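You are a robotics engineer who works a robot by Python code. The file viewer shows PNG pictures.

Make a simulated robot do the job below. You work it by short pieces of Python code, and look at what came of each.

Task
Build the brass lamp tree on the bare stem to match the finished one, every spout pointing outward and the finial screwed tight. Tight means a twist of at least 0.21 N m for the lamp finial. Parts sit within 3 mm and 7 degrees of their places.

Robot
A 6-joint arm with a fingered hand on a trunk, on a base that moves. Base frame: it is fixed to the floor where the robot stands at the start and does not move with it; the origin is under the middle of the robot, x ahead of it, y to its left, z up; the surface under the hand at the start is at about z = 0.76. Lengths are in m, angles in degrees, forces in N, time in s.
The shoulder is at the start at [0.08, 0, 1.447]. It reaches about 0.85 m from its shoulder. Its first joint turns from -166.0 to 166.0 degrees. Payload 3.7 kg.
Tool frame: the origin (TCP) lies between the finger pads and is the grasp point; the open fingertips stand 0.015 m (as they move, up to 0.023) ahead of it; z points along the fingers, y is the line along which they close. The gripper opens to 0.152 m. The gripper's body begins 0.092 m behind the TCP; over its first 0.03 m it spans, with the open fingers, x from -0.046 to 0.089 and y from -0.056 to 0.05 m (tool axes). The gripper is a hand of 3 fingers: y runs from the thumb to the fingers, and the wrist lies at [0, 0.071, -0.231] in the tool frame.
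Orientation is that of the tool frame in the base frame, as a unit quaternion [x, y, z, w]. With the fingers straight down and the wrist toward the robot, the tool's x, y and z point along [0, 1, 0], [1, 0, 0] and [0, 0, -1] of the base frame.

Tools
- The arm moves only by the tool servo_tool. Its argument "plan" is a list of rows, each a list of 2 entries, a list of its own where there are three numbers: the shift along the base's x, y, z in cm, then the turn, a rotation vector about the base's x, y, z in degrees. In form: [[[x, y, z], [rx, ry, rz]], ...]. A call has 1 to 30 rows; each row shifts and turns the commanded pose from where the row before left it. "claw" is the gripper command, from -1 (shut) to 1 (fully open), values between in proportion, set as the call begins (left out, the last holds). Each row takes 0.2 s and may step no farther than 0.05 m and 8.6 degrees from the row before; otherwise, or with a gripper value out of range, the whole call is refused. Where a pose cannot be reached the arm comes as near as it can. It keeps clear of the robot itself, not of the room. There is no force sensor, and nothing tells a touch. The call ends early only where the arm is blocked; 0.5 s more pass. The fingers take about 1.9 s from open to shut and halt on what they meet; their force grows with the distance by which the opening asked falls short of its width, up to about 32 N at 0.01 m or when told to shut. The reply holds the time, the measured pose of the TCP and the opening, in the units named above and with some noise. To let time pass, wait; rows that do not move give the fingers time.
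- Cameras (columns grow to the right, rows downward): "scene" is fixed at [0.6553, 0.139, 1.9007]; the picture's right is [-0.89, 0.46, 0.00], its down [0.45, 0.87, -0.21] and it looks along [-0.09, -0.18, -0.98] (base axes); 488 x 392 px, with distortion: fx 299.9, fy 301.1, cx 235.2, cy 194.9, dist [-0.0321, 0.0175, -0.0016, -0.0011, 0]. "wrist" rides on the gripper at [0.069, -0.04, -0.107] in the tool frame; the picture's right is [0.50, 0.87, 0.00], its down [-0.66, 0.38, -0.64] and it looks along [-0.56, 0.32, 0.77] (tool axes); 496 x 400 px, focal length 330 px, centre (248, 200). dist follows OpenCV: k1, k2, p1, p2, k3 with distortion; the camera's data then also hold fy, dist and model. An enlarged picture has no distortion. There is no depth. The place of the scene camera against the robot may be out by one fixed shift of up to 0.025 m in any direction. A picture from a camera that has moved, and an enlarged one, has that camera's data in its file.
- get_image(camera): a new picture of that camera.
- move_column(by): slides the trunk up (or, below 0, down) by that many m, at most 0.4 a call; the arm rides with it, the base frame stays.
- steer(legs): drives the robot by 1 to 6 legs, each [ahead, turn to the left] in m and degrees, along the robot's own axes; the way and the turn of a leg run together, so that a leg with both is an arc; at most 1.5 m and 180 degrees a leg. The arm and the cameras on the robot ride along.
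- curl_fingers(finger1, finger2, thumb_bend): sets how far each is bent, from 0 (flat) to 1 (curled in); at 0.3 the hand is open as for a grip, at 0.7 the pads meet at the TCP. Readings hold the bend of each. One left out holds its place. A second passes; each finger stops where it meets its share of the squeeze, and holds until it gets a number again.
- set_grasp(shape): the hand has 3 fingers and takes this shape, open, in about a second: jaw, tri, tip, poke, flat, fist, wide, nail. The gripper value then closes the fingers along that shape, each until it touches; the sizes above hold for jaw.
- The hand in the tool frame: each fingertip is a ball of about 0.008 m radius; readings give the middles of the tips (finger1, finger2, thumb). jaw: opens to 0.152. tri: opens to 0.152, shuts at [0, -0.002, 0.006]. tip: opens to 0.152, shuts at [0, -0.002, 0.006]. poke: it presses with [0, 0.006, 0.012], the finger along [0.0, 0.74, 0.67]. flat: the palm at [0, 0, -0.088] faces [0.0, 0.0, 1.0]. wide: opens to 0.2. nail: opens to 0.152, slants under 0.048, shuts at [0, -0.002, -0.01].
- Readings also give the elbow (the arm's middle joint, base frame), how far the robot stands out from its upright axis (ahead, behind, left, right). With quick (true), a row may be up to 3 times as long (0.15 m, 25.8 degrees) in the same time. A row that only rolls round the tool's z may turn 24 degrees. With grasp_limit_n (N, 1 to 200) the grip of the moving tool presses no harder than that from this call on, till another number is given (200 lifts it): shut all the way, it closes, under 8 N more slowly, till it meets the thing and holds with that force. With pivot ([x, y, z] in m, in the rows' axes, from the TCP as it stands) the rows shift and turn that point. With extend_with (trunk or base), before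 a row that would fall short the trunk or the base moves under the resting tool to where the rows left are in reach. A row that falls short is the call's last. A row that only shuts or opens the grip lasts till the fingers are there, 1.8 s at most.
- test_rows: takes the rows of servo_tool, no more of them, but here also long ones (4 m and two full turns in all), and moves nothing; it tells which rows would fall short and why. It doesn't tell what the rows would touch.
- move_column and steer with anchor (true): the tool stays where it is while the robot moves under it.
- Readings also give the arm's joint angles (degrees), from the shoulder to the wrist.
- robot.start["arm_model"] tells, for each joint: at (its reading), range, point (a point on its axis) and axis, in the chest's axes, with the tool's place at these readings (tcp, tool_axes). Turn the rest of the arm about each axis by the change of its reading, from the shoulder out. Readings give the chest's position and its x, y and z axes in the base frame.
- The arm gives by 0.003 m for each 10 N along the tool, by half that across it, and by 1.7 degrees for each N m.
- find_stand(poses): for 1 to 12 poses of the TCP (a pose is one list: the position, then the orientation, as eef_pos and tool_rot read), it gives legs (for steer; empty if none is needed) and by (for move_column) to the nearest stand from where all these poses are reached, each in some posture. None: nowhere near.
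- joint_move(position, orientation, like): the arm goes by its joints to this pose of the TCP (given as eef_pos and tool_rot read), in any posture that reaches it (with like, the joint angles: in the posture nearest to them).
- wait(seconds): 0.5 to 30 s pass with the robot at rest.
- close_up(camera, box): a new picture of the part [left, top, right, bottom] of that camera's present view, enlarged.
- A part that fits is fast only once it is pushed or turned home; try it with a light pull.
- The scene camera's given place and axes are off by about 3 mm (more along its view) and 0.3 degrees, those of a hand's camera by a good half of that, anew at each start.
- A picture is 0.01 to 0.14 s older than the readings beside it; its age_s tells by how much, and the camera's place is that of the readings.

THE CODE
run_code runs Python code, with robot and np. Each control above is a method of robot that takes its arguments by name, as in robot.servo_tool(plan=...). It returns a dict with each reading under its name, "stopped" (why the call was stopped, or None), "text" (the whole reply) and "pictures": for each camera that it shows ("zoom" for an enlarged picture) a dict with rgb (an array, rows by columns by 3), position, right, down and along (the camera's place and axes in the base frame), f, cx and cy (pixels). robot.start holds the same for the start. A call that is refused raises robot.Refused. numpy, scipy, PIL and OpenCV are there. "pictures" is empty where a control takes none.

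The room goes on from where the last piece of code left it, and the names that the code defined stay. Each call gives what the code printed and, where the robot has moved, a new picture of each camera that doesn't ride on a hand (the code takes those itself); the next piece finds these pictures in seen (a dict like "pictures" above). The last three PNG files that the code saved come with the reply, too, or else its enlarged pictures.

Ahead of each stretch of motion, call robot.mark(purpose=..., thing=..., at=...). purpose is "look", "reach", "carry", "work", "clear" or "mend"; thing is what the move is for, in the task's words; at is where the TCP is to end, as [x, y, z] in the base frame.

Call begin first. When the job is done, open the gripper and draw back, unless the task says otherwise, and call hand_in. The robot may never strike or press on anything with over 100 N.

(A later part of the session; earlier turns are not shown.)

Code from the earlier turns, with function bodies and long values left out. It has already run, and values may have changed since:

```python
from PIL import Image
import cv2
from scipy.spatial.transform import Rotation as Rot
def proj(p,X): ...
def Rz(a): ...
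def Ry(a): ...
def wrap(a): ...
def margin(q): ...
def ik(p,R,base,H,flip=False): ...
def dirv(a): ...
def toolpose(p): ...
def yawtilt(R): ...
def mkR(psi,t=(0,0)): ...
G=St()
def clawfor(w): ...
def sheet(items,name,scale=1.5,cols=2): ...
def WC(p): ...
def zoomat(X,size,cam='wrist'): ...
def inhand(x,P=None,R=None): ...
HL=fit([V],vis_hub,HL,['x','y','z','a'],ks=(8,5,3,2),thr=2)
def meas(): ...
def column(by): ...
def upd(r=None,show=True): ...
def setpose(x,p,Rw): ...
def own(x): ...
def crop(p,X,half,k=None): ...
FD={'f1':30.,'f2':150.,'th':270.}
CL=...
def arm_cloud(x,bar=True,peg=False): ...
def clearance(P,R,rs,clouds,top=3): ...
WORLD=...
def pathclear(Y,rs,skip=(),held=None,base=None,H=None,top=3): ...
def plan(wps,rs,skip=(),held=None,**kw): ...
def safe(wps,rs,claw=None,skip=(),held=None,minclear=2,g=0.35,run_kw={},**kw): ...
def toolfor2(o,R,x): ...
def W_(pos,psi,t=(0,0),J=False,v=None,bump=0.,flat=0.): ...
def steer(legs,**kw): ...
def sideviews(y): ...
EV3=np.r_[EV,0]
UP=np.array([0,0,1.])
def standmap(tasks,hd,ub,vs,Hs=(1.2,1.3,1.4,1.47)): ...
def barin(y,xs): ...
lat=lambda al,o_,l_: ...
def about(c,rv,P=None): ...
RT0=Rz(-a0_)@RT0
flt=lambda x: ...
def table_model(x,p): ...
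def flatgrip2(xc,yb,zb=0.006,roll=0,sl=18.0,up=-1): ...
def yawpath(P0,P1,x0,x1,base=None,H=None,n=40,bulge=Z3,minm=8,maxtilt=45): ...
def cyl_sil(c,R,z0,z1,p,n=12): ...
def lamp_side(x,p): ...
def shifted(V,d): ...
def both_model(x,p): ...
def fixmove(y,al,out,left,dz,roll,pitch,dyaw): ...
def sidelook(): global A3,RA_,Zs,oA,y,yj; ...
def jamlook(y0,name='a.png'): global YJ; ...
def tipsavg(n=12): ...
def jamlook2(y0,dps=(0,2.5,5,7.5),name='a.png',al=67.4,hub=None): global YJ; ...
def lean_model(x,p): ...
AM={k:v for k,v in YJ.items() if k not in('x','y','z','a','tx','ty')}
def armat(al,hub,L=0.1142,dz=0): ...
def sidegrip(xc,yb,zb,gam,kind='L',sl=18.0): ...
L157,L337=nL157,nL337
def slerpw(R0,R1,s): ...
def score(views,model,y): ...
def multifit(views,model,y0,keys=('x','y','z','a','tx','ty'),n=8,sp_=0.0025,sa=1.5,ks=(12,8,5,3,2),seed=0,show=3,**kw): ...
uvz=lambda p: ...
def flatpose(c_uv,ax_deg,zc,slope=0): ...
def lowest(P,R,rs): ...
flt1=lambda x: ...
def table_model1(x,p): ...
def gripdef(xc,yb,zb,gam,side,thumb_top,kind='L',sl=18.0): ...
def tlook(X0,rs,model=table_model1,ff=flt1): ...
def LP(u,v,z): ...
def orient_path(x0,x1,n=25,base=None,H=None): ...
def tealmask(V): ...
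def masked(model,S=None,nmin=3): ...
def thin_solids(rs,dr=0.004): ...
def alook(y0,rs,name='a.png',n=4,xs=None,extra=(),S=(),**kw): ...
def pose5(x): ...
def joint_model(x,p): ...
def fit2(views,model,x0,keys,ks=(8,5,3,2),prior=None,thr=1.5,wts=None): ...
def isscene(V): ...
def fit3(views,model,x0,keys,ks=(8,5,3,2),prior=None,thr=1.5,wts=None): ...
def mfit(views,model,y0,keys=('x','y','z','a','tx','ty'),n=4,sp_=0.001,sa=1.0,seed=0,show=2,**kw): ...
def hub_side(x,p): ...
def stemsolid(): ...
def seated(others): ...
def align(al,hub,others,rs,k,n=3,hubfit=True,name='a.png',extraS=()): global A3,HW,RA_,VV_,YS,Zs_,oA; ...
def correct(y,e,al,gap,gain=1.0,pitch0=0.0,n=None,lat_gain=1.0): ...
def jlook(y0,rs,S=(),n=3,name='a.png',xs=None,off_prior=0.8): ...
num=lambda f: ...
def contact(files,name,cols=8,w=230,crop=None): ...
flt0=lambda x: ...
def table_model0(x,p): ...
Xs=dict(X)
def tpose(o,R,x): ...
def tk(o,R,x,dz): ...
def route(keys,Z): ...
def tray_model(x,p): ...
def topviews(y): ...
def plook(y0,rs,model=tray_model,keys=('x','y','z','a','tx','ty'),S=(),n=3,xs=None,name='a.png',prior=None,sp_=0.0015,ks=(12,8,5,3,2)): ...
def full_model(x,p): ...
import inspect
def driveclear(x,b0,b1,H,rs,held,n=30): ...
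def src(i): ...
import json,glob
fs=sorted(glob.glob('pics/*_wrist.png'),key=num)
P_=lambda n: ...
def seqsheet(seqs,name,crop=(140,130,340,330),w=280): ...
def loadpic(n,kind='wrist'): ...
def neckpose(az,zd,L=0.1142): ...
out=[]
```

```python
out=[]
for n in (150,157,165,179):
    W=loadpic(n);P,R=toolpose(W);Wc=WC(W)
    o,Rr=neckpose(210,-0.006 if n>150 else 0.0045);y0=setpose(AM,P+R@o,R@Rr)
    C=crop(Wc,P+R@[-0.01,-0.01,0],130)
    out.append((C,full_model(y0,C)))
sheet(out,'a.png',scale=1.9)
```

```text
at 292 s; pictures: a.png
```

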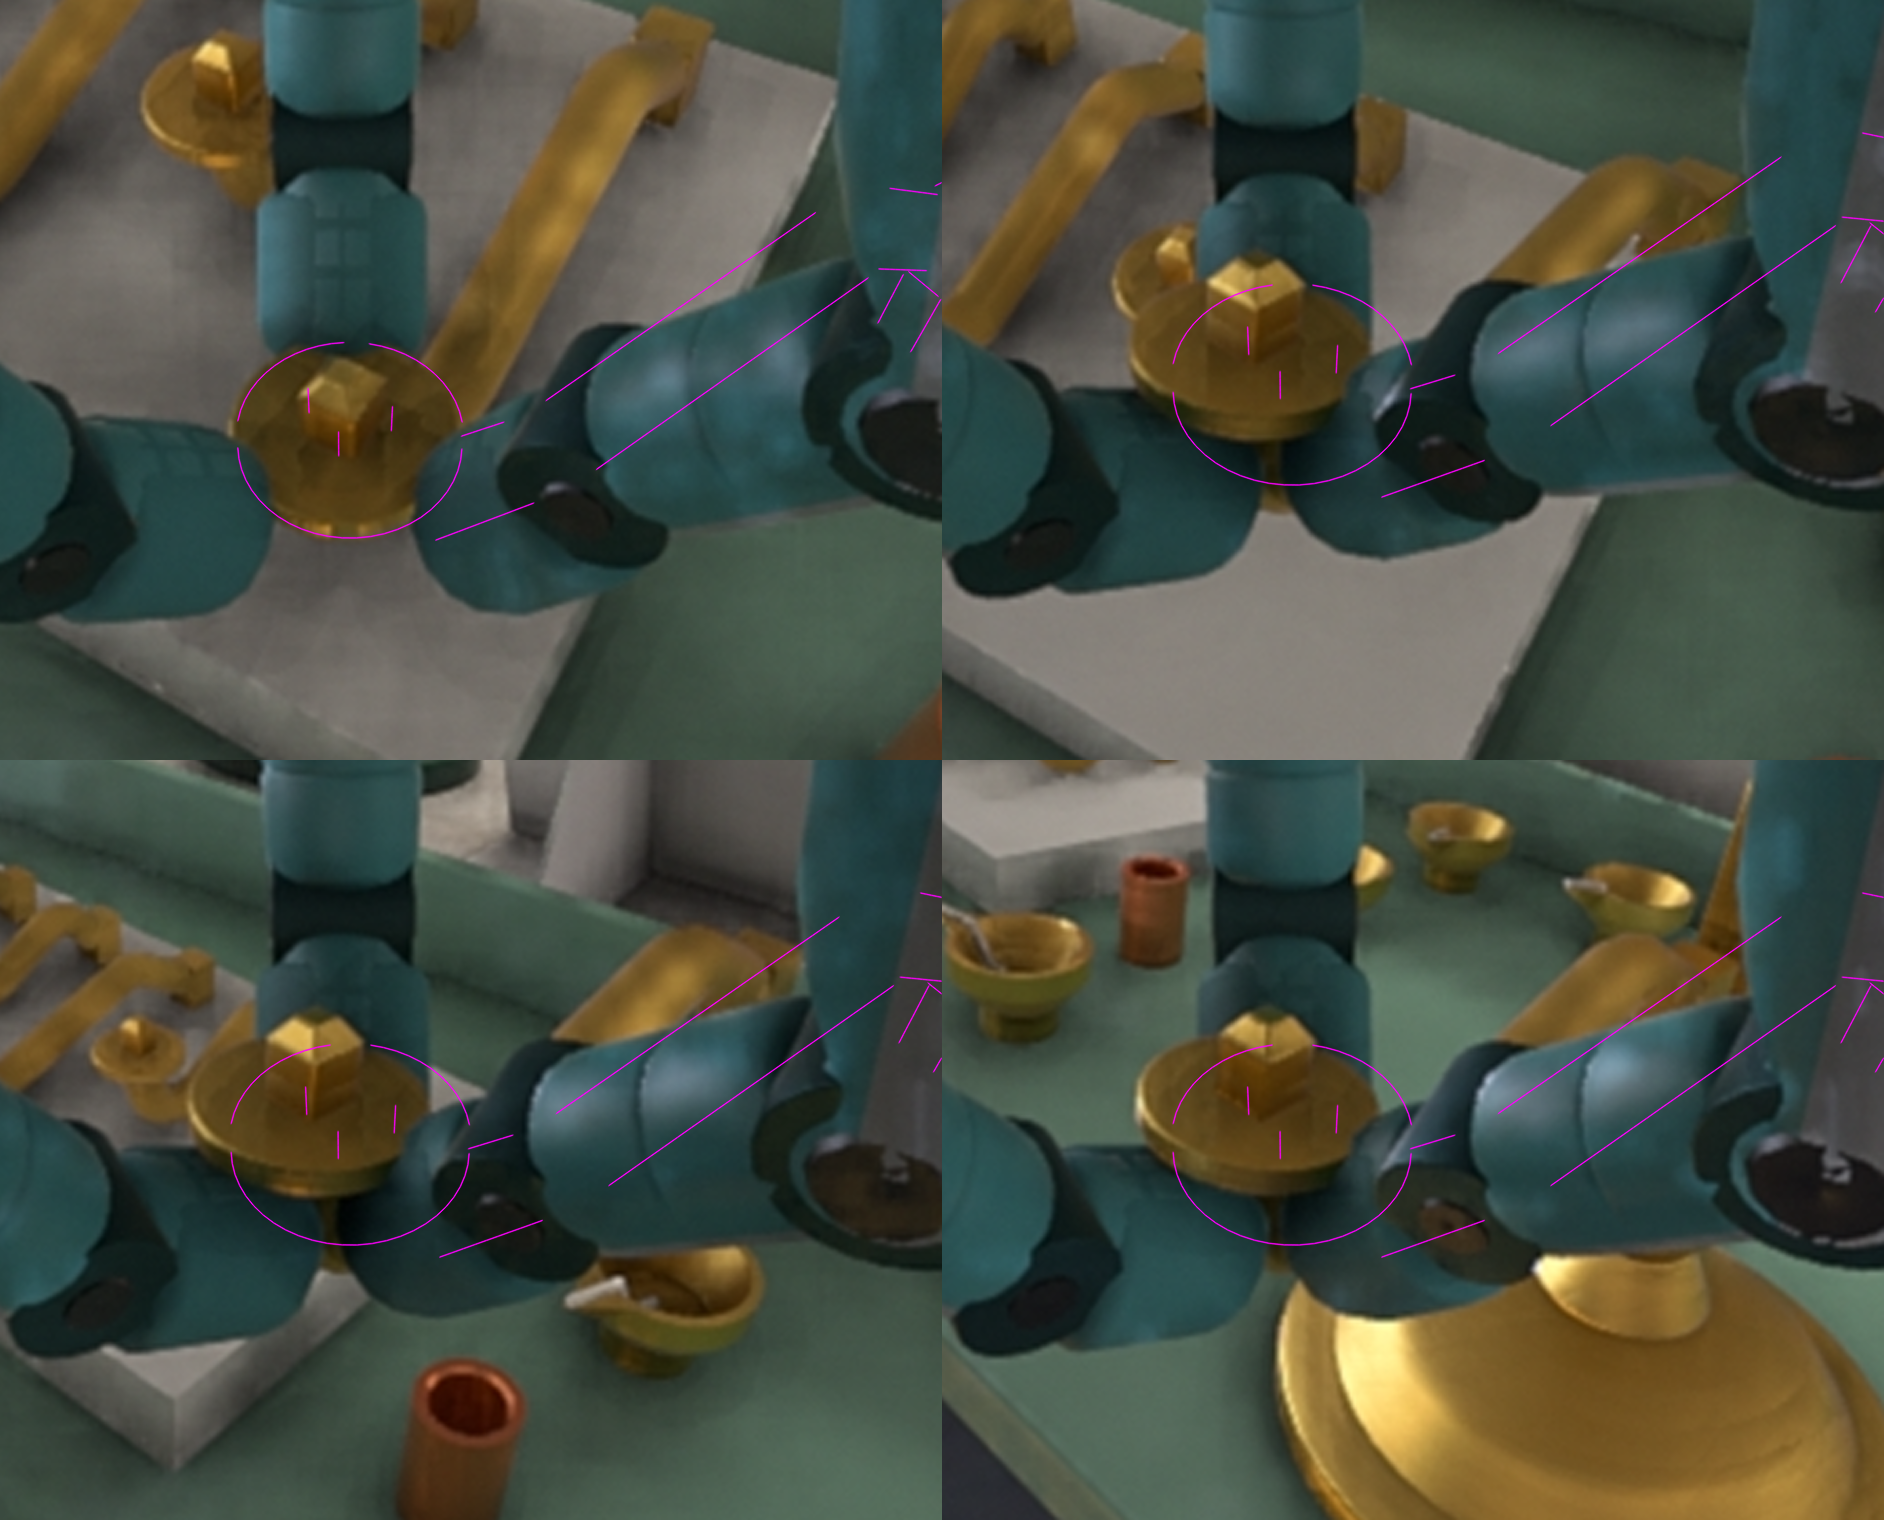

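```python
def neckpose(az,D,pit=0,L=0.1142):
    x=-np.r_[dirv(az),0];z=np.array([0,0,-1.]);R=np.stack([x,np.cross(z,x),z],1)@Ry(-pit);return np.array(D)-R@[L,0,0.034],R
out=[]
for n in (150,157,165,179):
    W=loadpic(n);P,R=toolpose(W);Wc=WC(W);C=crop(Wc,P+R@[-0.02,-0.005,0],130);best=None;m=masked(full_model,[])
    for az in (180,186,192):
      for pit,D in (((0,(0,0,0.0045)),) if n==150 else ((12,(0.003,0.001,-0.009)),(17,(0.003,0.002,-0.009)),(22,(0.004,0.002,-0.008)))):
        o,Rr=neckpose(az,D,pit);y0=setpose(AM,P+R@o,R@Rr)
        try: y=fit3([C],m,y0,['x','y','z','a','tx','ty'],ks=(16,12,8,5,3,2),prior=dict(x=0.01,y=0.01,z=0.01))
        except Exception: continue
        if best is None or y['sc']>best['sc']: best=y
    y=best;o,Rr=inhand(y,P,R);print(n,round(y['sc']),'dish',(o+Rr@[0.1142,0,0.034]).round(4),'neck',(o+Rr@[0.111,0,0.02]).round(4),'head',o.round(4),'zaxis',Rr[:,2].round(3),'az',np.degrees(np.arctan2(-Rr[1,0],-Rr[0,0]))%360,'tool tilt',yawtilt(R),own(y))
    out.append((C,m(y,C)))
sheet(out,'a.png',scale=1.9)
```

```text
150 63 dish [-0.0003  0.0008  0.0055] neck [-0.0038  0.0009  0.0195] head [-0.1151 -0.0004  0.0375] zaxis [ 0.017 -0.006 -1.   ] az 180.70224110987544 tool tilt (np.float64(62.160785721810846), array([-0.01  , -0.1999])) [-0.43  1.17]
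157 35 dish [-0.0003  0.0047 -0.0096] neck [0.0006 0.0026 0.0046] head [-0.0982 -0.0254  0.0513] zaxis [-0.278  0.1   -0.955] az 193.96645063447656 tool tilt (np.float64(62.09308588835158), array([0.0969, 0.0436])) [  9.18 -14.59]
165 34 dish [ 0.0011  0.004  -0.0127] neck [0.0026 0.0018 0.0014] head [-0.0937 -0.0258  0.053 ] zaxis [-0.325  0.101 -0.94 ] az 193.9486932700285 tool tilt (np.float64(69.60411058171874), array([ -2.2605, -16.2091])) [ 2.93 -2.46]
179 36 dish [-0.0039  0.0062 -0.0049] neck [-0.0028  0.0046  0.0093] head [-0.1    -0.0252  0.0581] zaxis [-0.291  0.057 -0.955] az 195.50696273481444 tool tilt (np.float64(81.79755768044075), array([  0.066 , -18.4861])) [0.25 1.48]
at 292 s; pictures: a.png
```

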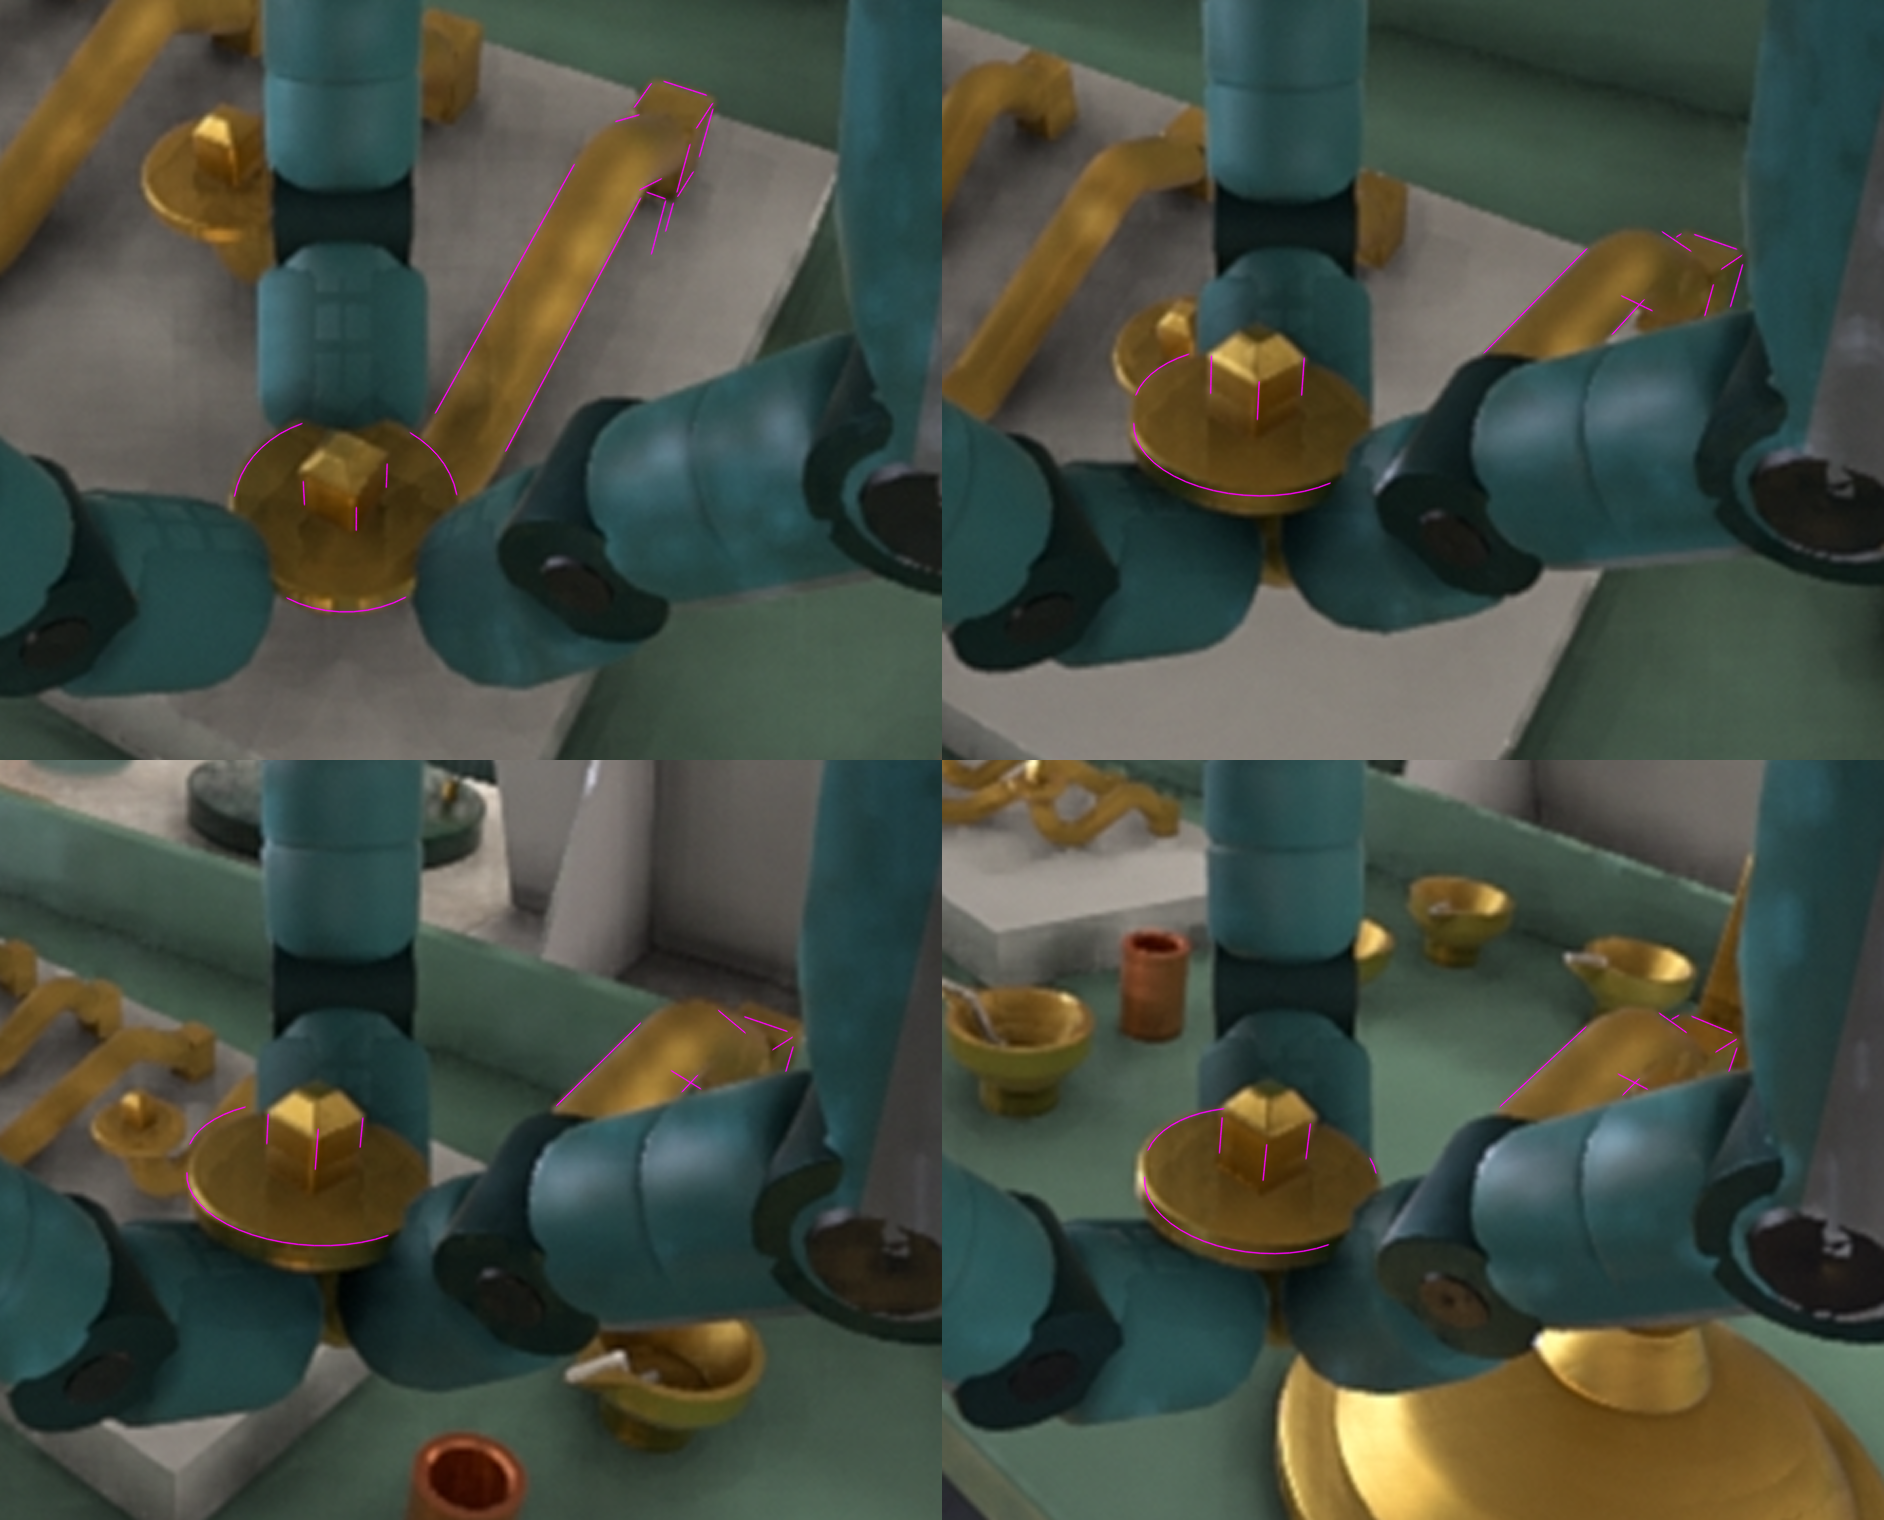

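```python
W=loadpic(165);P,R=toolpose(W);Wc=WC(W);M=tealmask(Wc)
im=Wc['rgb'].copy()
for L,col in ((0.1142,(255,0,255)),(0.0697,(255,255,0))):
  for az in range(0,360,15):
    o,Rr=neckpose(az,(0,0,-0.009),15,L);a=proj(Wc,np.array([P+R@(o+Rr@[0,0,0.0]),P+R@(o+Rr@[0,0,-0.021])]))
    cv2.line(im,tuple(a[0].astype(int).tolist()),tuple(a[1].astype(int).tolist()),col,2)
im=cv2.resize(im[::-1,::-1],None,fx=3,fy=3)
for L,col in ((0.1142,(255,0,255)),(0.0697,(255,255,0))):
  for az in range(0,360,15):
    o,Rr=neckpose(az,(0,0,-0.009),15,L);a=(np.array([495,399])-proj(Wc,np.array([P+R@(o+Rr@[0,0,0.003])]))[0])*3
    cv2.putText(im,str(az),tuple(a.astype(int).tolist()),0,0.6,(255,255,255),2)
Image.fromarray(im).save('a.png')
```

```text
at 292 s; pictures: a.png
```

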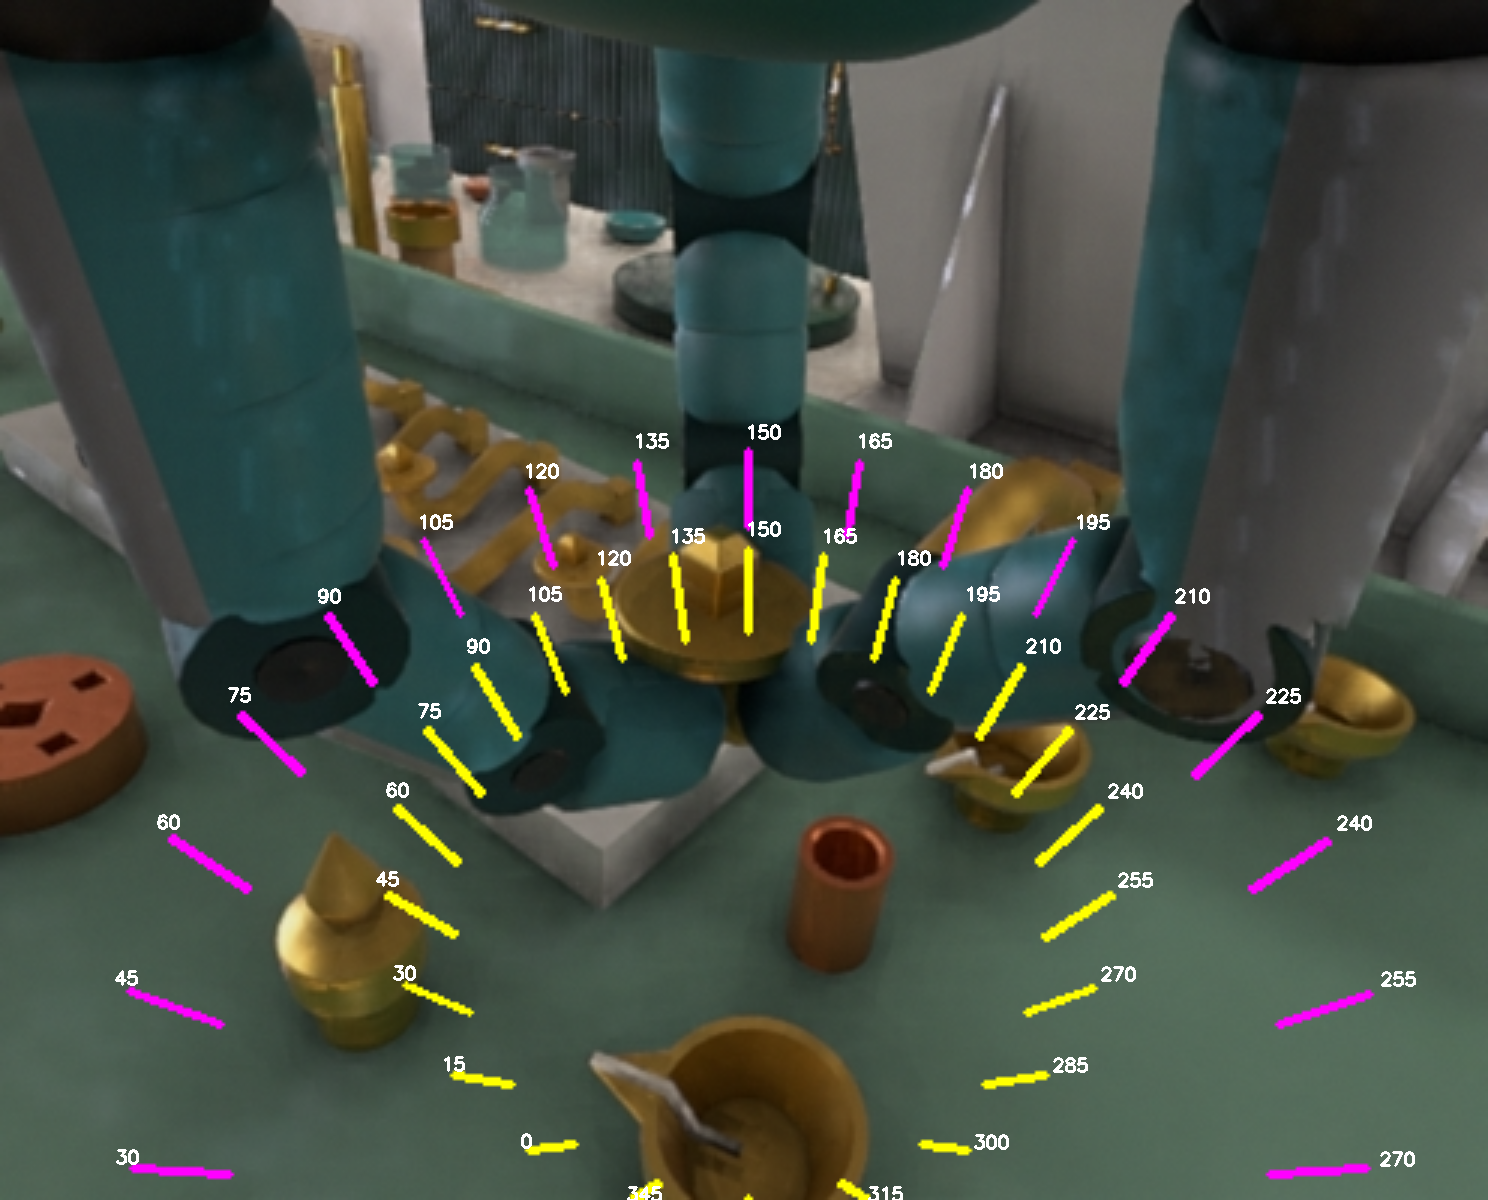

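```python
upd();Wc=WC(G.W)
Zs=zoomat(LP(0.09,-0.06,0.765),0.28,'scene')
mt=masked(table_model0,seated([L337]))
X=multifit([Zs],mt,Xs,keys=('x','y','a'),n=3,sp_=0.001,sa=0.7);print(X,Xs)
edge=[np.array([LP(u,-0.150,0.76) for u in np.linspace(-0.1,0.3,20)])]
Zw=zoomat(LP(0.09,-0.09,0.765),0.2)
sheet([(Zs,mt(X,Zs)+edge),(Zw,table_model0(X,Zw)+edge)],'a.png',scale=2)
def edgepose(ue,sig,over=0.013,n_az=246.7,base=None):
    """flat arm, +y up, neck overhanging the edge whose outward normal is n_az"""
    xa=n_az+90-sig;x=np.r_[dirv(xa),0];yv=UP;z=np.cross(x,yv);R=np.stack([x,yv,z],1)
    N=(base if base is not None else LP(ue,-0.150,0.7659))+np.r_[dirv(n_az),0]*over
    return dict(setpose(AM,N-R@[0.111,0,0.020],R),peg=1)
def neckgrip(az,pit,L=0.1142,zt=0.0055):
    o,R=neckpose(az,(0,0,0),pit,L);N=o+R@([0.111,0,0.020] if L>0.1 else [0.0685,0,0.020]);return o-N+[0,0,zt],R
oN,RN=neckgrip(232,14);print('dish',oN+RN@[0.1142,0,0.034])
oH,RH=neckgrip(228,17)
tasks={}
for sig in (35,50):
  for ue in (0.08,0.13):
    ye=edgepose(ue,sig)
    for az in (232,68):
        P,ps,t=toolfor2(*neckgrip(az,14),ye);R=mkR(ps,t);tasks[f'neck s{sig} u{ue} az{az}']=[(P,ps,t),(P-R[:,2]*0.04,ps,t),(P+UP*0.03,ps,t)]
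for az in (228,72):
  for al in (245.7,65.7): tasks[f'ins {al} az{az}']=tk(*neckgrip(az,17),armat(al,HL),0.04)
for tt_ in (0,1):
    o2,R2_=gripdef(0.063,-0.002,0.0064,0,-1,tt_);tasks[f'pick tt{tt_}']=tk(o2,R2_,flt0(X),0.02);tasks[f'put tt{tt_}']=tk(o2,R2_,edgepose(0.12,40),0.02)
standmap(tasks,-111.7,0.163,[-0.2,-0.3,-0.4,-0.507,-0.6,-0.7],Hs=(0.9,1.0,1.1,1.2,1.3,1.4,1.47))
```

```text
t=292.1 P=[ 0.5247 -0.5274  1.0256] psi=-65.4 tilt=[ -4.5 -21.2] w=0.015 H=1.460 q=[-115, 50, 0, 44, 31, -90, 64]
   (169, 221) {'x': 0.5263, 'y': -0.424, 'a': -93.7}
   (157, 221) {'x': 0.5264, 'y': -0.4241, 'a': -93.7}
   (151, 221) {'x': 0.5262, 'y': -0.4241, 'a': -93.6}
{'x': np.float64(0.526348157781059), 'y': np.float64(-0.423994165076699), 'z': 0.766, 'a': np.float64(-93.69366163949623)} {'x': np.float64(0.5264235753915479), 'y': np.float64(-0.4243173952162619), 'z': 0.766, 'a': np.float64(-93.71298740165344)}
dish [-0.0002 -0.0002 -0.0089]
heading -111.7 u 0.163    v:     -0.20     -0.30     -0.40     -0.51     -0.60     -0.70
neck s35 u0.08 az232           -         -   11@0.90   23@0.90   32@0.90   42@0.90
neck s35 u0.08 az68      30@1.00   36@1.00   36@1.10   41@1.10   45@1.10   40@1.10
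neck s35 u0.13 az232           -         -    9@0.90   20@0.90   29@0.90   38@0.90
neck s35 u0.13 az68      34@1.00   41@1.00   39@1.00   48@1.10   56@1.10   44@1.00
neck s50 u0.08 az232      2@0.90   14@0.90   26@0.90   32@0.90   44@1.00   48@1.00
neck s50 u0.08 az68      35@1.00   37@1.10   32@1.10   54@1.20   44@1.20   31@1.00
neck s50 u0.13 az232      1@0.90   13@0.90   25@0.90   37@0.90   45@0.90   50@0.90
neck s50 u0.13 az68      44@1.00   39@1.10   42@1.10   49@1.20   48@1.20   36@1.00
ins 245.7 az228          27@1.47   38@1.47   37@1.47   22@1.47   11@1.47    2@0.90
ins 65.7 az228                 -         -         -         -         -         -
ins 245.7 az72            7@1.47    2@1.47    0@1.47    4@1.47         -         -
ins 65.7 az72            34@1.47   24@1.47   15@1.30         -         -         -
pick tt0                 30@1.30   18@1.30    7@1.30         -         -         -
put tt0                  23@1.30   30@1.30   38@1.30   41@1.30   27@1.20   19@1.10
pick tt1                       -         -         -         -         -         -
put tt1                   8@1.30    5@1.30         -         -         -         -
at 292 s; pictures: a.png
```

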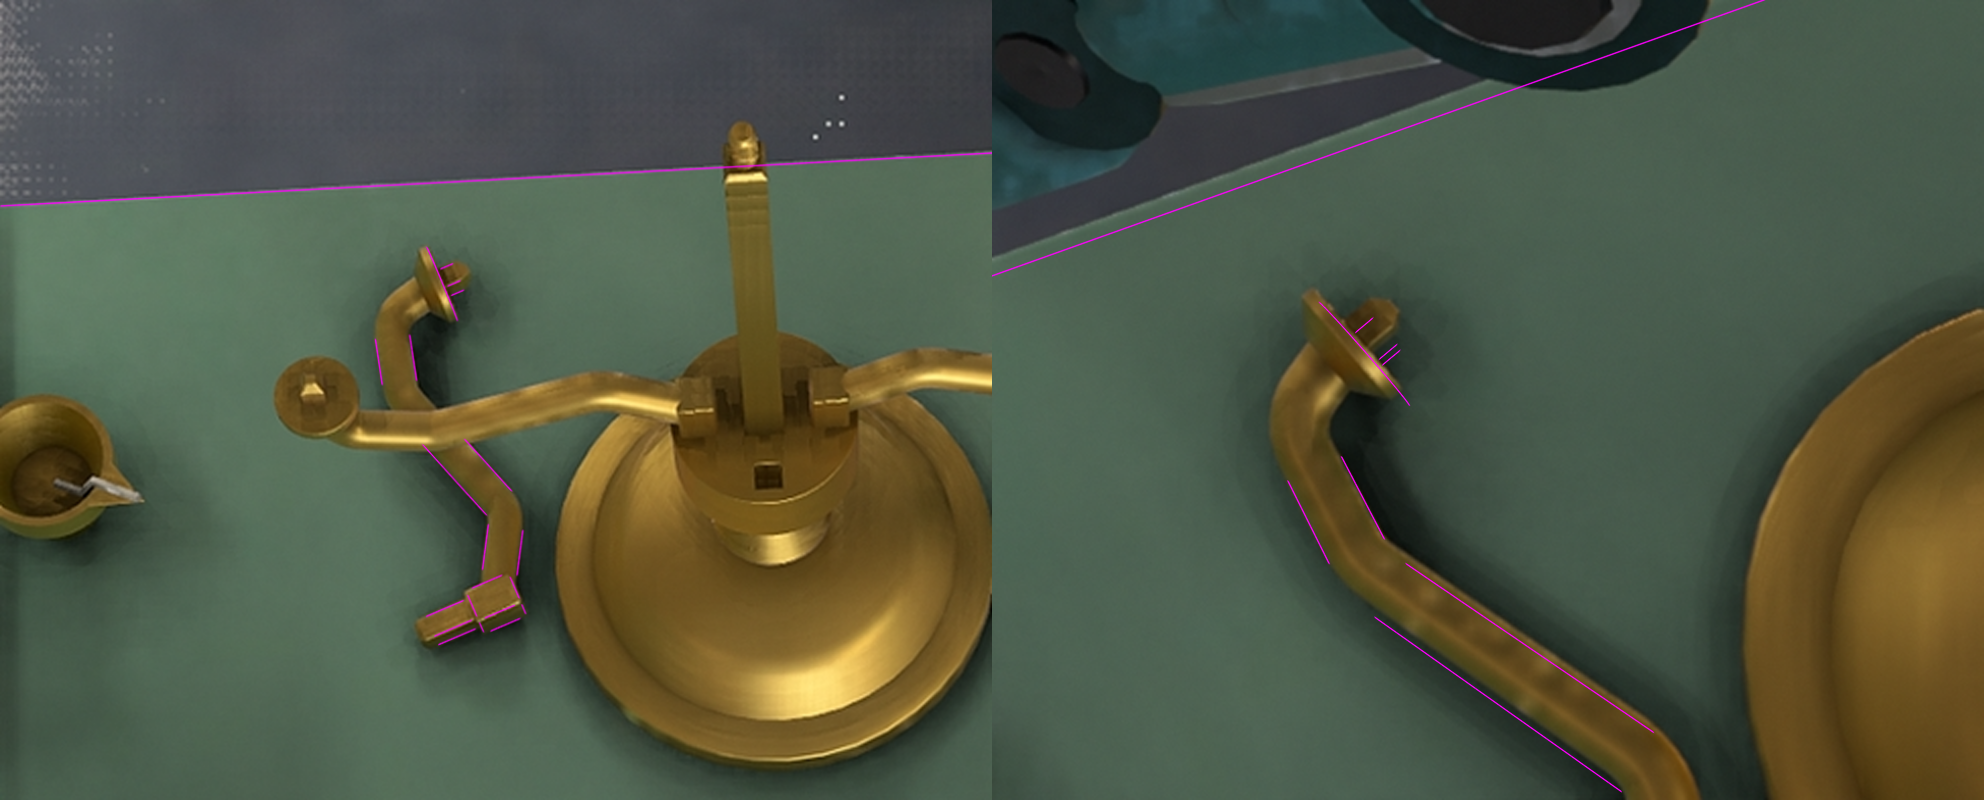

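```python
Xs=dict(X);yf=flt0(Xs);ye=edgepose(0.135,45)
def slidegrip(xc,rf,k,tt,zb=0.0064):
    o,R=gripdef(xc,0.5*rf-0.0142,zb,0,-1,tt);Q=Rz({'th':0,'f1':120,'f2':-120}[k]);return Q@o,Q@R
RSk=lambda k,rf,rp:[rp if n==k else rf for n in('f1','f2','th')]
near={k:WORLD[k] for k in('stem','hubL','L337','L157','foot','cup1')}
for k in('th','f1','f2'):
  for tt_ in (0,1):
    o2,R2_=slidegrip(0.062,0.019,k,tt_);P,ps,t=toolfor2(o2,R2_,yf);P2,ps2,t2=toolfor2(o2,R2_,ye)
    print(k,tt_,round(wrap(ps)),t.round(1),[(H,round(margin(ik(P,mkR(ps,(0,0)),G.base,H))),round(margin(ik(P2,mkR(ps2,t2),G.base,H)))) for H in (1.1,1.2,1.3,1.36)],clearance(P,mkR(ps,(0,0)),RSk(k,0.019,0.026),near,2))
for sig in (45,55):
  for az in (228,235):
    P,ps,t=toolfor2(*neckgrip(az,14),edgepose(0.135,sig));R=mkR(ps,t)
    print(sig,az,[(H,round(margin(ik(P,R,G.base,H))),round(margin(ik(P-R[:,2]*0.04,R,G.base,H)))) for H in (0.9,0.95,1.0,1.05,1.1,1.15,1.2)],ik(P,R,G.base,1.0).round(0))
```

```text
th 0 -166 [-1.9  4.4] [(1.1, -5, 23), (1.2, -5, 30), (1.3, -3, 35), (1.36, -99, -99)] [(-3.0, 'palm', 'L337'), (7.4, 'thp', 'L337')]
th 1 14 [-1.9  4.4] [(1.1, -99, -99), (1.2, -99, -99), (1.3, -99, -99), (1.36, -99, -99)] [(-13.4, 'f1p', 'L337'), (-12.8, 'cam', 'L337')]
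f1 0 -46 [-1.9  4.4] [(1.1, -99, -99), (1.2, -99, -99), (1.3, -99, -99), (1.36, -99, -99)] [(-3.0, 'palm', 'L337'), (7.4, 'f1p', 'L337')]
f1 1 134 [-1.9  4.4] [(1.1, 27, 16), (1.2, 12, 21), (1.3, -99, 30), (1.36, -99, -99)] [(-15.2, 'wrist', 'stem'), (-13.4, 'f2p', 'L337')]
f2 0 74 [-1.9  4.4] [(1.1, -99, 5), (1.2, -99, 19), (1.3, -99, -99), (1.36, -99, -99)] [(-3.2, 'palm', 'L337'), (2.1, 'wrist', 'L337')]
f2 1 -106 [-1.9  4.4] [(1.1, 26, 4), (1.2, -99, 14), (1.3, -99, -99), (1.36, -99, -99)] [(-13.4, 'thp', 'L337'), (-11.0, 'palm', 'L337')]
45 228 [(0.9, 36, 34), (0.95, 33, 30), (1.0, 28, 25), (1.05, 23, 20), (1.1, 18, 15), (1.15, -99, 8), (1.2, -99, -99)] [-88.  25.   0.  75. 115. -87.  44.]
45 235 [(0.9, 32, 30), (0.95, 29, 26), (1.0, 25, 22), (1.05, 21, 18), (1.1, 16, 13), (1.15, -99, 7), (1.2, -99, -99)] [-88.  26.   0.  75. 112. -90.  40.]
55 228 [(0.9, 46, 39), (0.95, 45, 42), (1.0, 41, 38), (1.05, 37, 34), (1.1, 31, 29), (1.15, 24, 23), (1.2, -99, -99)] [-90.  18.   0.  86. 113. -74.  43.]
55 235 [(0.9, 44, 40), (0.95, 41, 38), (1.0, 38, 35), (1.05, 34, 31), (1.1, 30, 27), (1.15, 24, 22), (1.2, -99, -99)] [-90.  19.   0.  86. 109. -77.  40.]
at 292 s; pictures: none, as the robot has not moved
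```

```python
def lean(deg,az): return np.array(Rot.from_rotvec(np.r_[dirv(az+90),0]*deg,degrees=True).as_rotvec(degrees=True)[:2])
ye=edgepose(0.125,55)
o2,R2_=slidegrip(0.066,0.018,'th',0);P,ps,t=toolfor2(o2,R2_,yf);P2,ps2,t2=toolfor2(o2,R2_,ye);print(uvz(P),uvz(P2),ps,ps2)
tasks={}
for dg,az in ((0,0),(5,200),(5,240),(6,220),(5,160)):
    tl=lean(dg,az);R=mkR(ps,tl);print(dg,az,tl,clearance(P,R,[0.018,0.018,0.026],near,3),[(R@np.r_[dirv(a)*r_,0])[2].round(4) for a,r_ in((30,0.018),(150,0.018),(270,0.017))])
    tasks[f'pick {dg} {az}']=[(P,ps,tl),(P+UP*0.03,ps,tl)]
tasks['put']=[(P2,ps2,t2),(P2+UP*0.04,ps2,t2)]
Pn,psn,tn=toolfor2(*neckgrip(232,14),ye);Rn=mkR(psn,tn);tasks['neck']=[(Pn,psn,tn),(Pn-Rn[:,2]*0.04,psn,tn),(Pn+UP*0.03,psn,tn)]
tasks['ins']=tk(*neckgrip(228,17),armat(245.7,HL),0.04)
for Hs in ((1.0,),(1.1,),(1.15,),(1.2,),(1.3,),(1.4,)): standmap(tasks,-111.7,0.155,[-0.3,-0.35,-0.4,-0.45],Hs=Hs)
```

```text
u 0.1103 v -0.0533 z 0.7762 u 0.1030 v -0.1254 z 0.7723 -165.77463991457267 -150.3
0 0 [0. 0.] [(-0.9, 'palm', 'L337'), (10.1, 'thp', 'L337'), (16.7, 'f2d', 'foot')] [np.float64(0.0), np.float64(0.0), np.float64(0.0)]
5 200 [ 1.7101 -4.6985] [(9.4, 'palm', 'L337'), (13.8, 'thp', 'L337'), (15.7, 'f2m', 'foot')] [np.float64(-0.0009), np.float64(-0.0006), np.float64(0.0015)]
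5 240 [ 4.3301 -2.5   ] [(9.6, 'palm', 'L337'), (16.4, 'thp', 'L337'), (17.1, 'f2d', 'foot')] [np.float64(-0.0015), np.float64(0.0004), np.float64(0.001)]
6 220 [ 3.8567 -4.5963] [(12.3, 'palm', 'L337'), (16.5, 'f2d', 'foot'), (16.6, 'f2m', 'foot')] [np.float64(-0.0016), np.float64(-0.0001), np.float64(0.0016)]
5 160 [-1.7101 -4.6985] [(5.1, 'palm', 'L337'), (9.7, 'thp', 'L337'), (14.4, 'f2m', 'foot')] [np.float64(0.0001), np.float64(-0.0014), np.float64(0.0012)]
heading -111.7 u 0.155    v:     -0.30     -0.35     -0.40     -0.45
pick 0 0                  2@1.00    3@1.00    1@1.00         -
pick 5 200                5@1.00    2@1.00    0@1.00         -
pick 5 240                3@1.00    1@1.00         -         -
pick 6 220                3@1.00    1@1.00         -         -
pick 5 160                4@1.00    4@1.00    2@1.00         -
put                            -         -    1@1.00    4@1.00
neck                      9@1.00   15@1.00   22@1.00   28@1.00
ins                            -         -         -         -
heading -111.7 u 0.155    v:     -0.30     -0.35     -0.40     -0.45
pick 0 0                 10@1.10    6@1.10    3@1.10         -
pick 5 200               10@1.10    6@1.10    3@1.10         -
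pick 5 240                8@1.10    5@1.10    2@1.10         -
pick 6 220                9@1.10    5@1.10    2@1.10         -
pick 5 160               11@1.10    7@1.10    4@1.10    0@1.10
put                       6@1.10    9@1.10   12@1.10   16@1.10
neck                           -    6@1.10   13@1.10   20@1.10
ins                            -         -         -         -
heading -111.7 u 0.155    v:     -0.30     -0.35     -0.40     -0.45
pick 0 0                 12@1.15    8@1.15    4@1.15    0@1.15
pick 5 200               12@1.15    8@1.15    4@1.15    0@1.15
pick 5 240               11@1.15    7@1.15    4@1.15         -
pick 6 220               12@1.15    8@1.15    4@1.15    0@1.15
pick 5 160               13@1.15    9@1.15    5@1.15    1@1.15
put                      13@1.15   16@1.15   19@1.15   19@1.15
neck                           -    0@1.15    7@1.15   14@1.15
ins                            -         -         -         -
heading -111.7 u 0.155    v:     -0.30     -0.35     -0.40     -0.45
pick 0 0                 14@1.20   10@1.20    5@1.20    1@1.20
pick 5 200               15@1.20   11@1.20    6@1.20    1@1.20
pick 5 240               15@1.20   10@1.20    6@1.20    1@1.20
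pick 6 220               15@1.20   10@1.20    6@1.20    2@1.20
pick 5 160               16@1.20   11@1.20    6@1.20    1@1.20
put                      20@1.20   23@1.20   26@1.20   22@1.20
neck                           -         -         -         -
ins                       3@1.20    3@1.20         -         -
heading -111.7 u 0.155    v:     -0.30     -0.35     -0.40     -0.45
pick 0 0                 20@1.30   15@1.30    9@1.30    4@1.30
pick 5 200               22@1.30   16@1.30   11@1.30    5@1.30
pick 5 240               22@1.30   17@1.30   11@1.30    6@1.30
pick 6 220               23@1.30   17@1.30   11@1.30    6@1.30
pick 5 160               21@1.30   15@1.30    9@1.30    3@1.30
put                      36@1.30   39@1.30   34@1.30   29@1.30
neck                           -         -         -         -
ins                      15@1.30   18@1.30   13@1.30    9@1.30
heading -111.7 u 0.155    v:     -0.30     -0.35     -0.40     -0.45
pick 0 0                 17@1.40         -         -         -
pick 5 200               25@1.40   16@1.40         -         -
pick 5 240               18@1.40         -         -         -
pick 6 220               23@1.40   14@1.40         -         -
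pick 5 160               27@1.40   18@1.40         -         -
put                      16@1.40   12@1.40         -         -
neck                           -         -         -         -
ins                      29@1.40   32@1.40   26@1.40   20@1.40
at 292 s; pictures: none, as the robot has not moved
```

```python
WORLD['a6']=arm_cloud(yf,peg=True)
tl=lean(5,210)
for xc,rf in ((0.060,0.021),(0.063,0.021),(0.060,0.022)):
    o2,R2_=gripdef(xc,-0.005,0.0064,0,-1,0);P,ps,t=toolfor2(o2,R2_,yf);R=mkR(ps,tl)
    print(xc,rf,uvz(P),clearance(P,R,[rf]*3,near,2),clearance(P,R,[rf]*3,{'a6':WORLD['a6']},6))
b1=(*(np.array(G.base[:2])-0.125*dirv(G.base[2])),G.base[2]);dv=np.r_[np.array(b1[:2])-G.base[:2],0]
driveclear(meas(),G.base,b1,G.H,[0.024,0.024,0.011],None)
o2,R2_=gripdef(0.061,-0.005,0.0064,0,-1,0);Pg,psg,_=toolfor2(o2,R2_,yf);Pg[2]=0.7755;Rg=mkR(psg,tl);rs=[0.021]*3
Ppre=Pg+UP*0.035-EV3*0.02;dH=1.30-G.H
x0=G.cmd.copy();x0[:3]+=dv
Y1,ok,c=plan([W_(Ppre-UP*dH,psg,tl)],rs,start=x0,base=b1)
Yc=np.array([np.r_[Ppre-UP*dH*(1-a),psg,tl] for a in np.linspace(0,1,15)]);pathclear(Yc,rs,(),None,b1,1.30)
Y2,ok,c=plan([W_(Pg+UP*0.018-EV3*0.003,psg,tl),W_(Pg,psg,tl)],rs,start=np.r_[Ppre,psg,tl],base=b1,H=1.30)
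```

```text
0.06 0.021 u 0.1066 v -0.0482 z 0.7761 [(7.4, 'palm', 'L337'), (9.6, 'f2d', 'foot')] [(0.8, 'f1d', 'a6'), (0.8, 'f1t', 'a6'), (0.8, 'f2t', 'a6'), (1.5, 'f1m', 'a6'), (2.7, 'f2d', 'a6'), (3.6, 'tht', 'a6')]
0.063 0.021 u 0.1086 v -0.0507 z 0.7761 [(8.5, 'palm', 'L337'), (11.8, 'f2d', 'foot')] [(-0.8, 'f1d', 'a6'), (0.0, 'f1m', 'a6'), (0.1, 'f1t', 'a6'), (0.8, 'f2t', 'a6'), (2.7, 'f2d', 'a6'), (3.6, 'tht', 'a6')]
0.06 0.022 u 0.1066 v -0.0482 z 0.7761 [(7.4, 'palm', 'L337'), (8.8, 'f2d', 'foot')] [(0.8, 'f1d', 'a6'), (0.8, 'f1m', 'a6'), (1.3, 'f2t', 'a6'), (1.4, 'f1t', 'a6'), (3.2, 'f2d', 'a6'), (4.6, 'tht', 'a6')]
drive clear [('wall', (246.0, 'f1t', np.float64(0.0)))]
rows 14 min margin 13.7 end margin 13.7 max joint step 8.7 max tilt 21.7
  clear mm [(52.7, 'stem', 'f2p', 11), (69.9, 'L337', 'tht', 11), (223.8, 'wall', 'tht', 14)]
  clear mm [(12.1, 'a6', 'f1t', 14), (14.0, 'L337', 'thp', 11), (33.9, 'hubL', 'f2p', 14)]
rows 2 min margin 13.6 end margin 13.9 max joint step 5.1 max tilt 5.0
  clear mm [(0.1, 'a6', 'f1d', 2), (7.6, 'L337', 'palm', 2), (10.0, 'foot', 'f2d', 2)]
at 292 s; pictures: none, as the robot has not moved
```

```python
o2,R2_=gripdef(0.0595,-0.005,0.0064,0,-1,0);Pg,psg,_=toolfor2(o2,R2_,yf);Pg[2]=0.7755;rs=[0.022]*3
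Ppre=Pg+UP*0.035-EV3*0.02
robot.mark(purpose='mend',thing='long brass arm',at=[float(v) for v in Pg])
r=steer([[-0.125,0]]);dH=1.30-G.H
r=safe([W_(Ppre-UP*dH,psg,tl)],rs,claw=clawfor(2*(0.022-0.008)),minclear=20);print(r['fingertips'])
print(uvz(G.P))
assert np.linalg.norm(G.P-(Ppre-UP*dH))<0.005
r=column(dH)
Wc=WC(G.W);VV=sideviews(yf);m=masked(table_model0,thin_solids(rs)+seated([L337]))
X=multifit([Wc]+VV,m,Xs,keys=('x','y','z','a'),n=5,sp_=0.002,sa=1)
yw=flt0(X);print(barin(yw,[0.04,0.0595,0.079]))
sheet([(Wc,m(X,Wc))]+[(V,m(X,V)) for V in VV],'a.png',scale=1.5)
```

```text
t=293.5 P=[ 0.5689 -0.4141  1.0267] psi=-65.4 tilt=[ -4.4 -21.4] w=0.015 H=1.460 q=[-115, 50, 0, 44, 31, -90, 64]
  base [-0.0053, -0.4171, -111.3] [  -0.007   -0.418 -111.58 ]
rows 14 min margin 13.0 end margin 13.0 max joint step 8.8 max tilt 21.8
  clear mm [(51.2, 'stem', 'f2p', 11), (69.1, 'L337', 'tht', 12), (223.5, 'wall', 'tht', 14)]
t=297.0 P=[ 0.4966 -0.5     0.9703] psi=-165.6 tilt=[ 2.8 -4.1] w=0.0275 H=1.460 q=[-107, 27, 0, 76, 17, -61, 159]
  lag mm/deg [ 0.9  2.  -0.3] [0.17 0.28 0.12]
[[0.0195, 0.0108, 0.0051], [-0.0182, 0.0111, 0.0063], [-0.0003, -0.0219, 0.0056]]
u 0.1055 v -0.0662 z 0.9703
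t=299.5 P=[ 0.4967 -0.4994  0.8119] psi=-165.6 tilt=[ 2.8 -4.3] w=0.0275 H=1.301 q=[-107, 27, 0, 76, 17, -61, 159]
  lag mm/deg [0.1 1.4 0.6] [ 0.08  0.09 -0.04]
   (149, 223) {'x': 0.5239, 'y': -0.426, 'z': 0.7682, 'a': -93.5}
   (148, 221) {'x': 0.5239, 'y': -0.4261, 'z': 0.7682, 'a': -93.5}
   (145, 223) {'x': 0.5239, 'y': -0.4261, 'z': 0.7682, 'a': -93.5}
[[-0.0312 -0.0099  0.0426]
 [-0.0107 -0.0099  0.0418]
 [ 0.0098 -0.01    0.0409]]
at 299 s; pictures: scene, a.png
```

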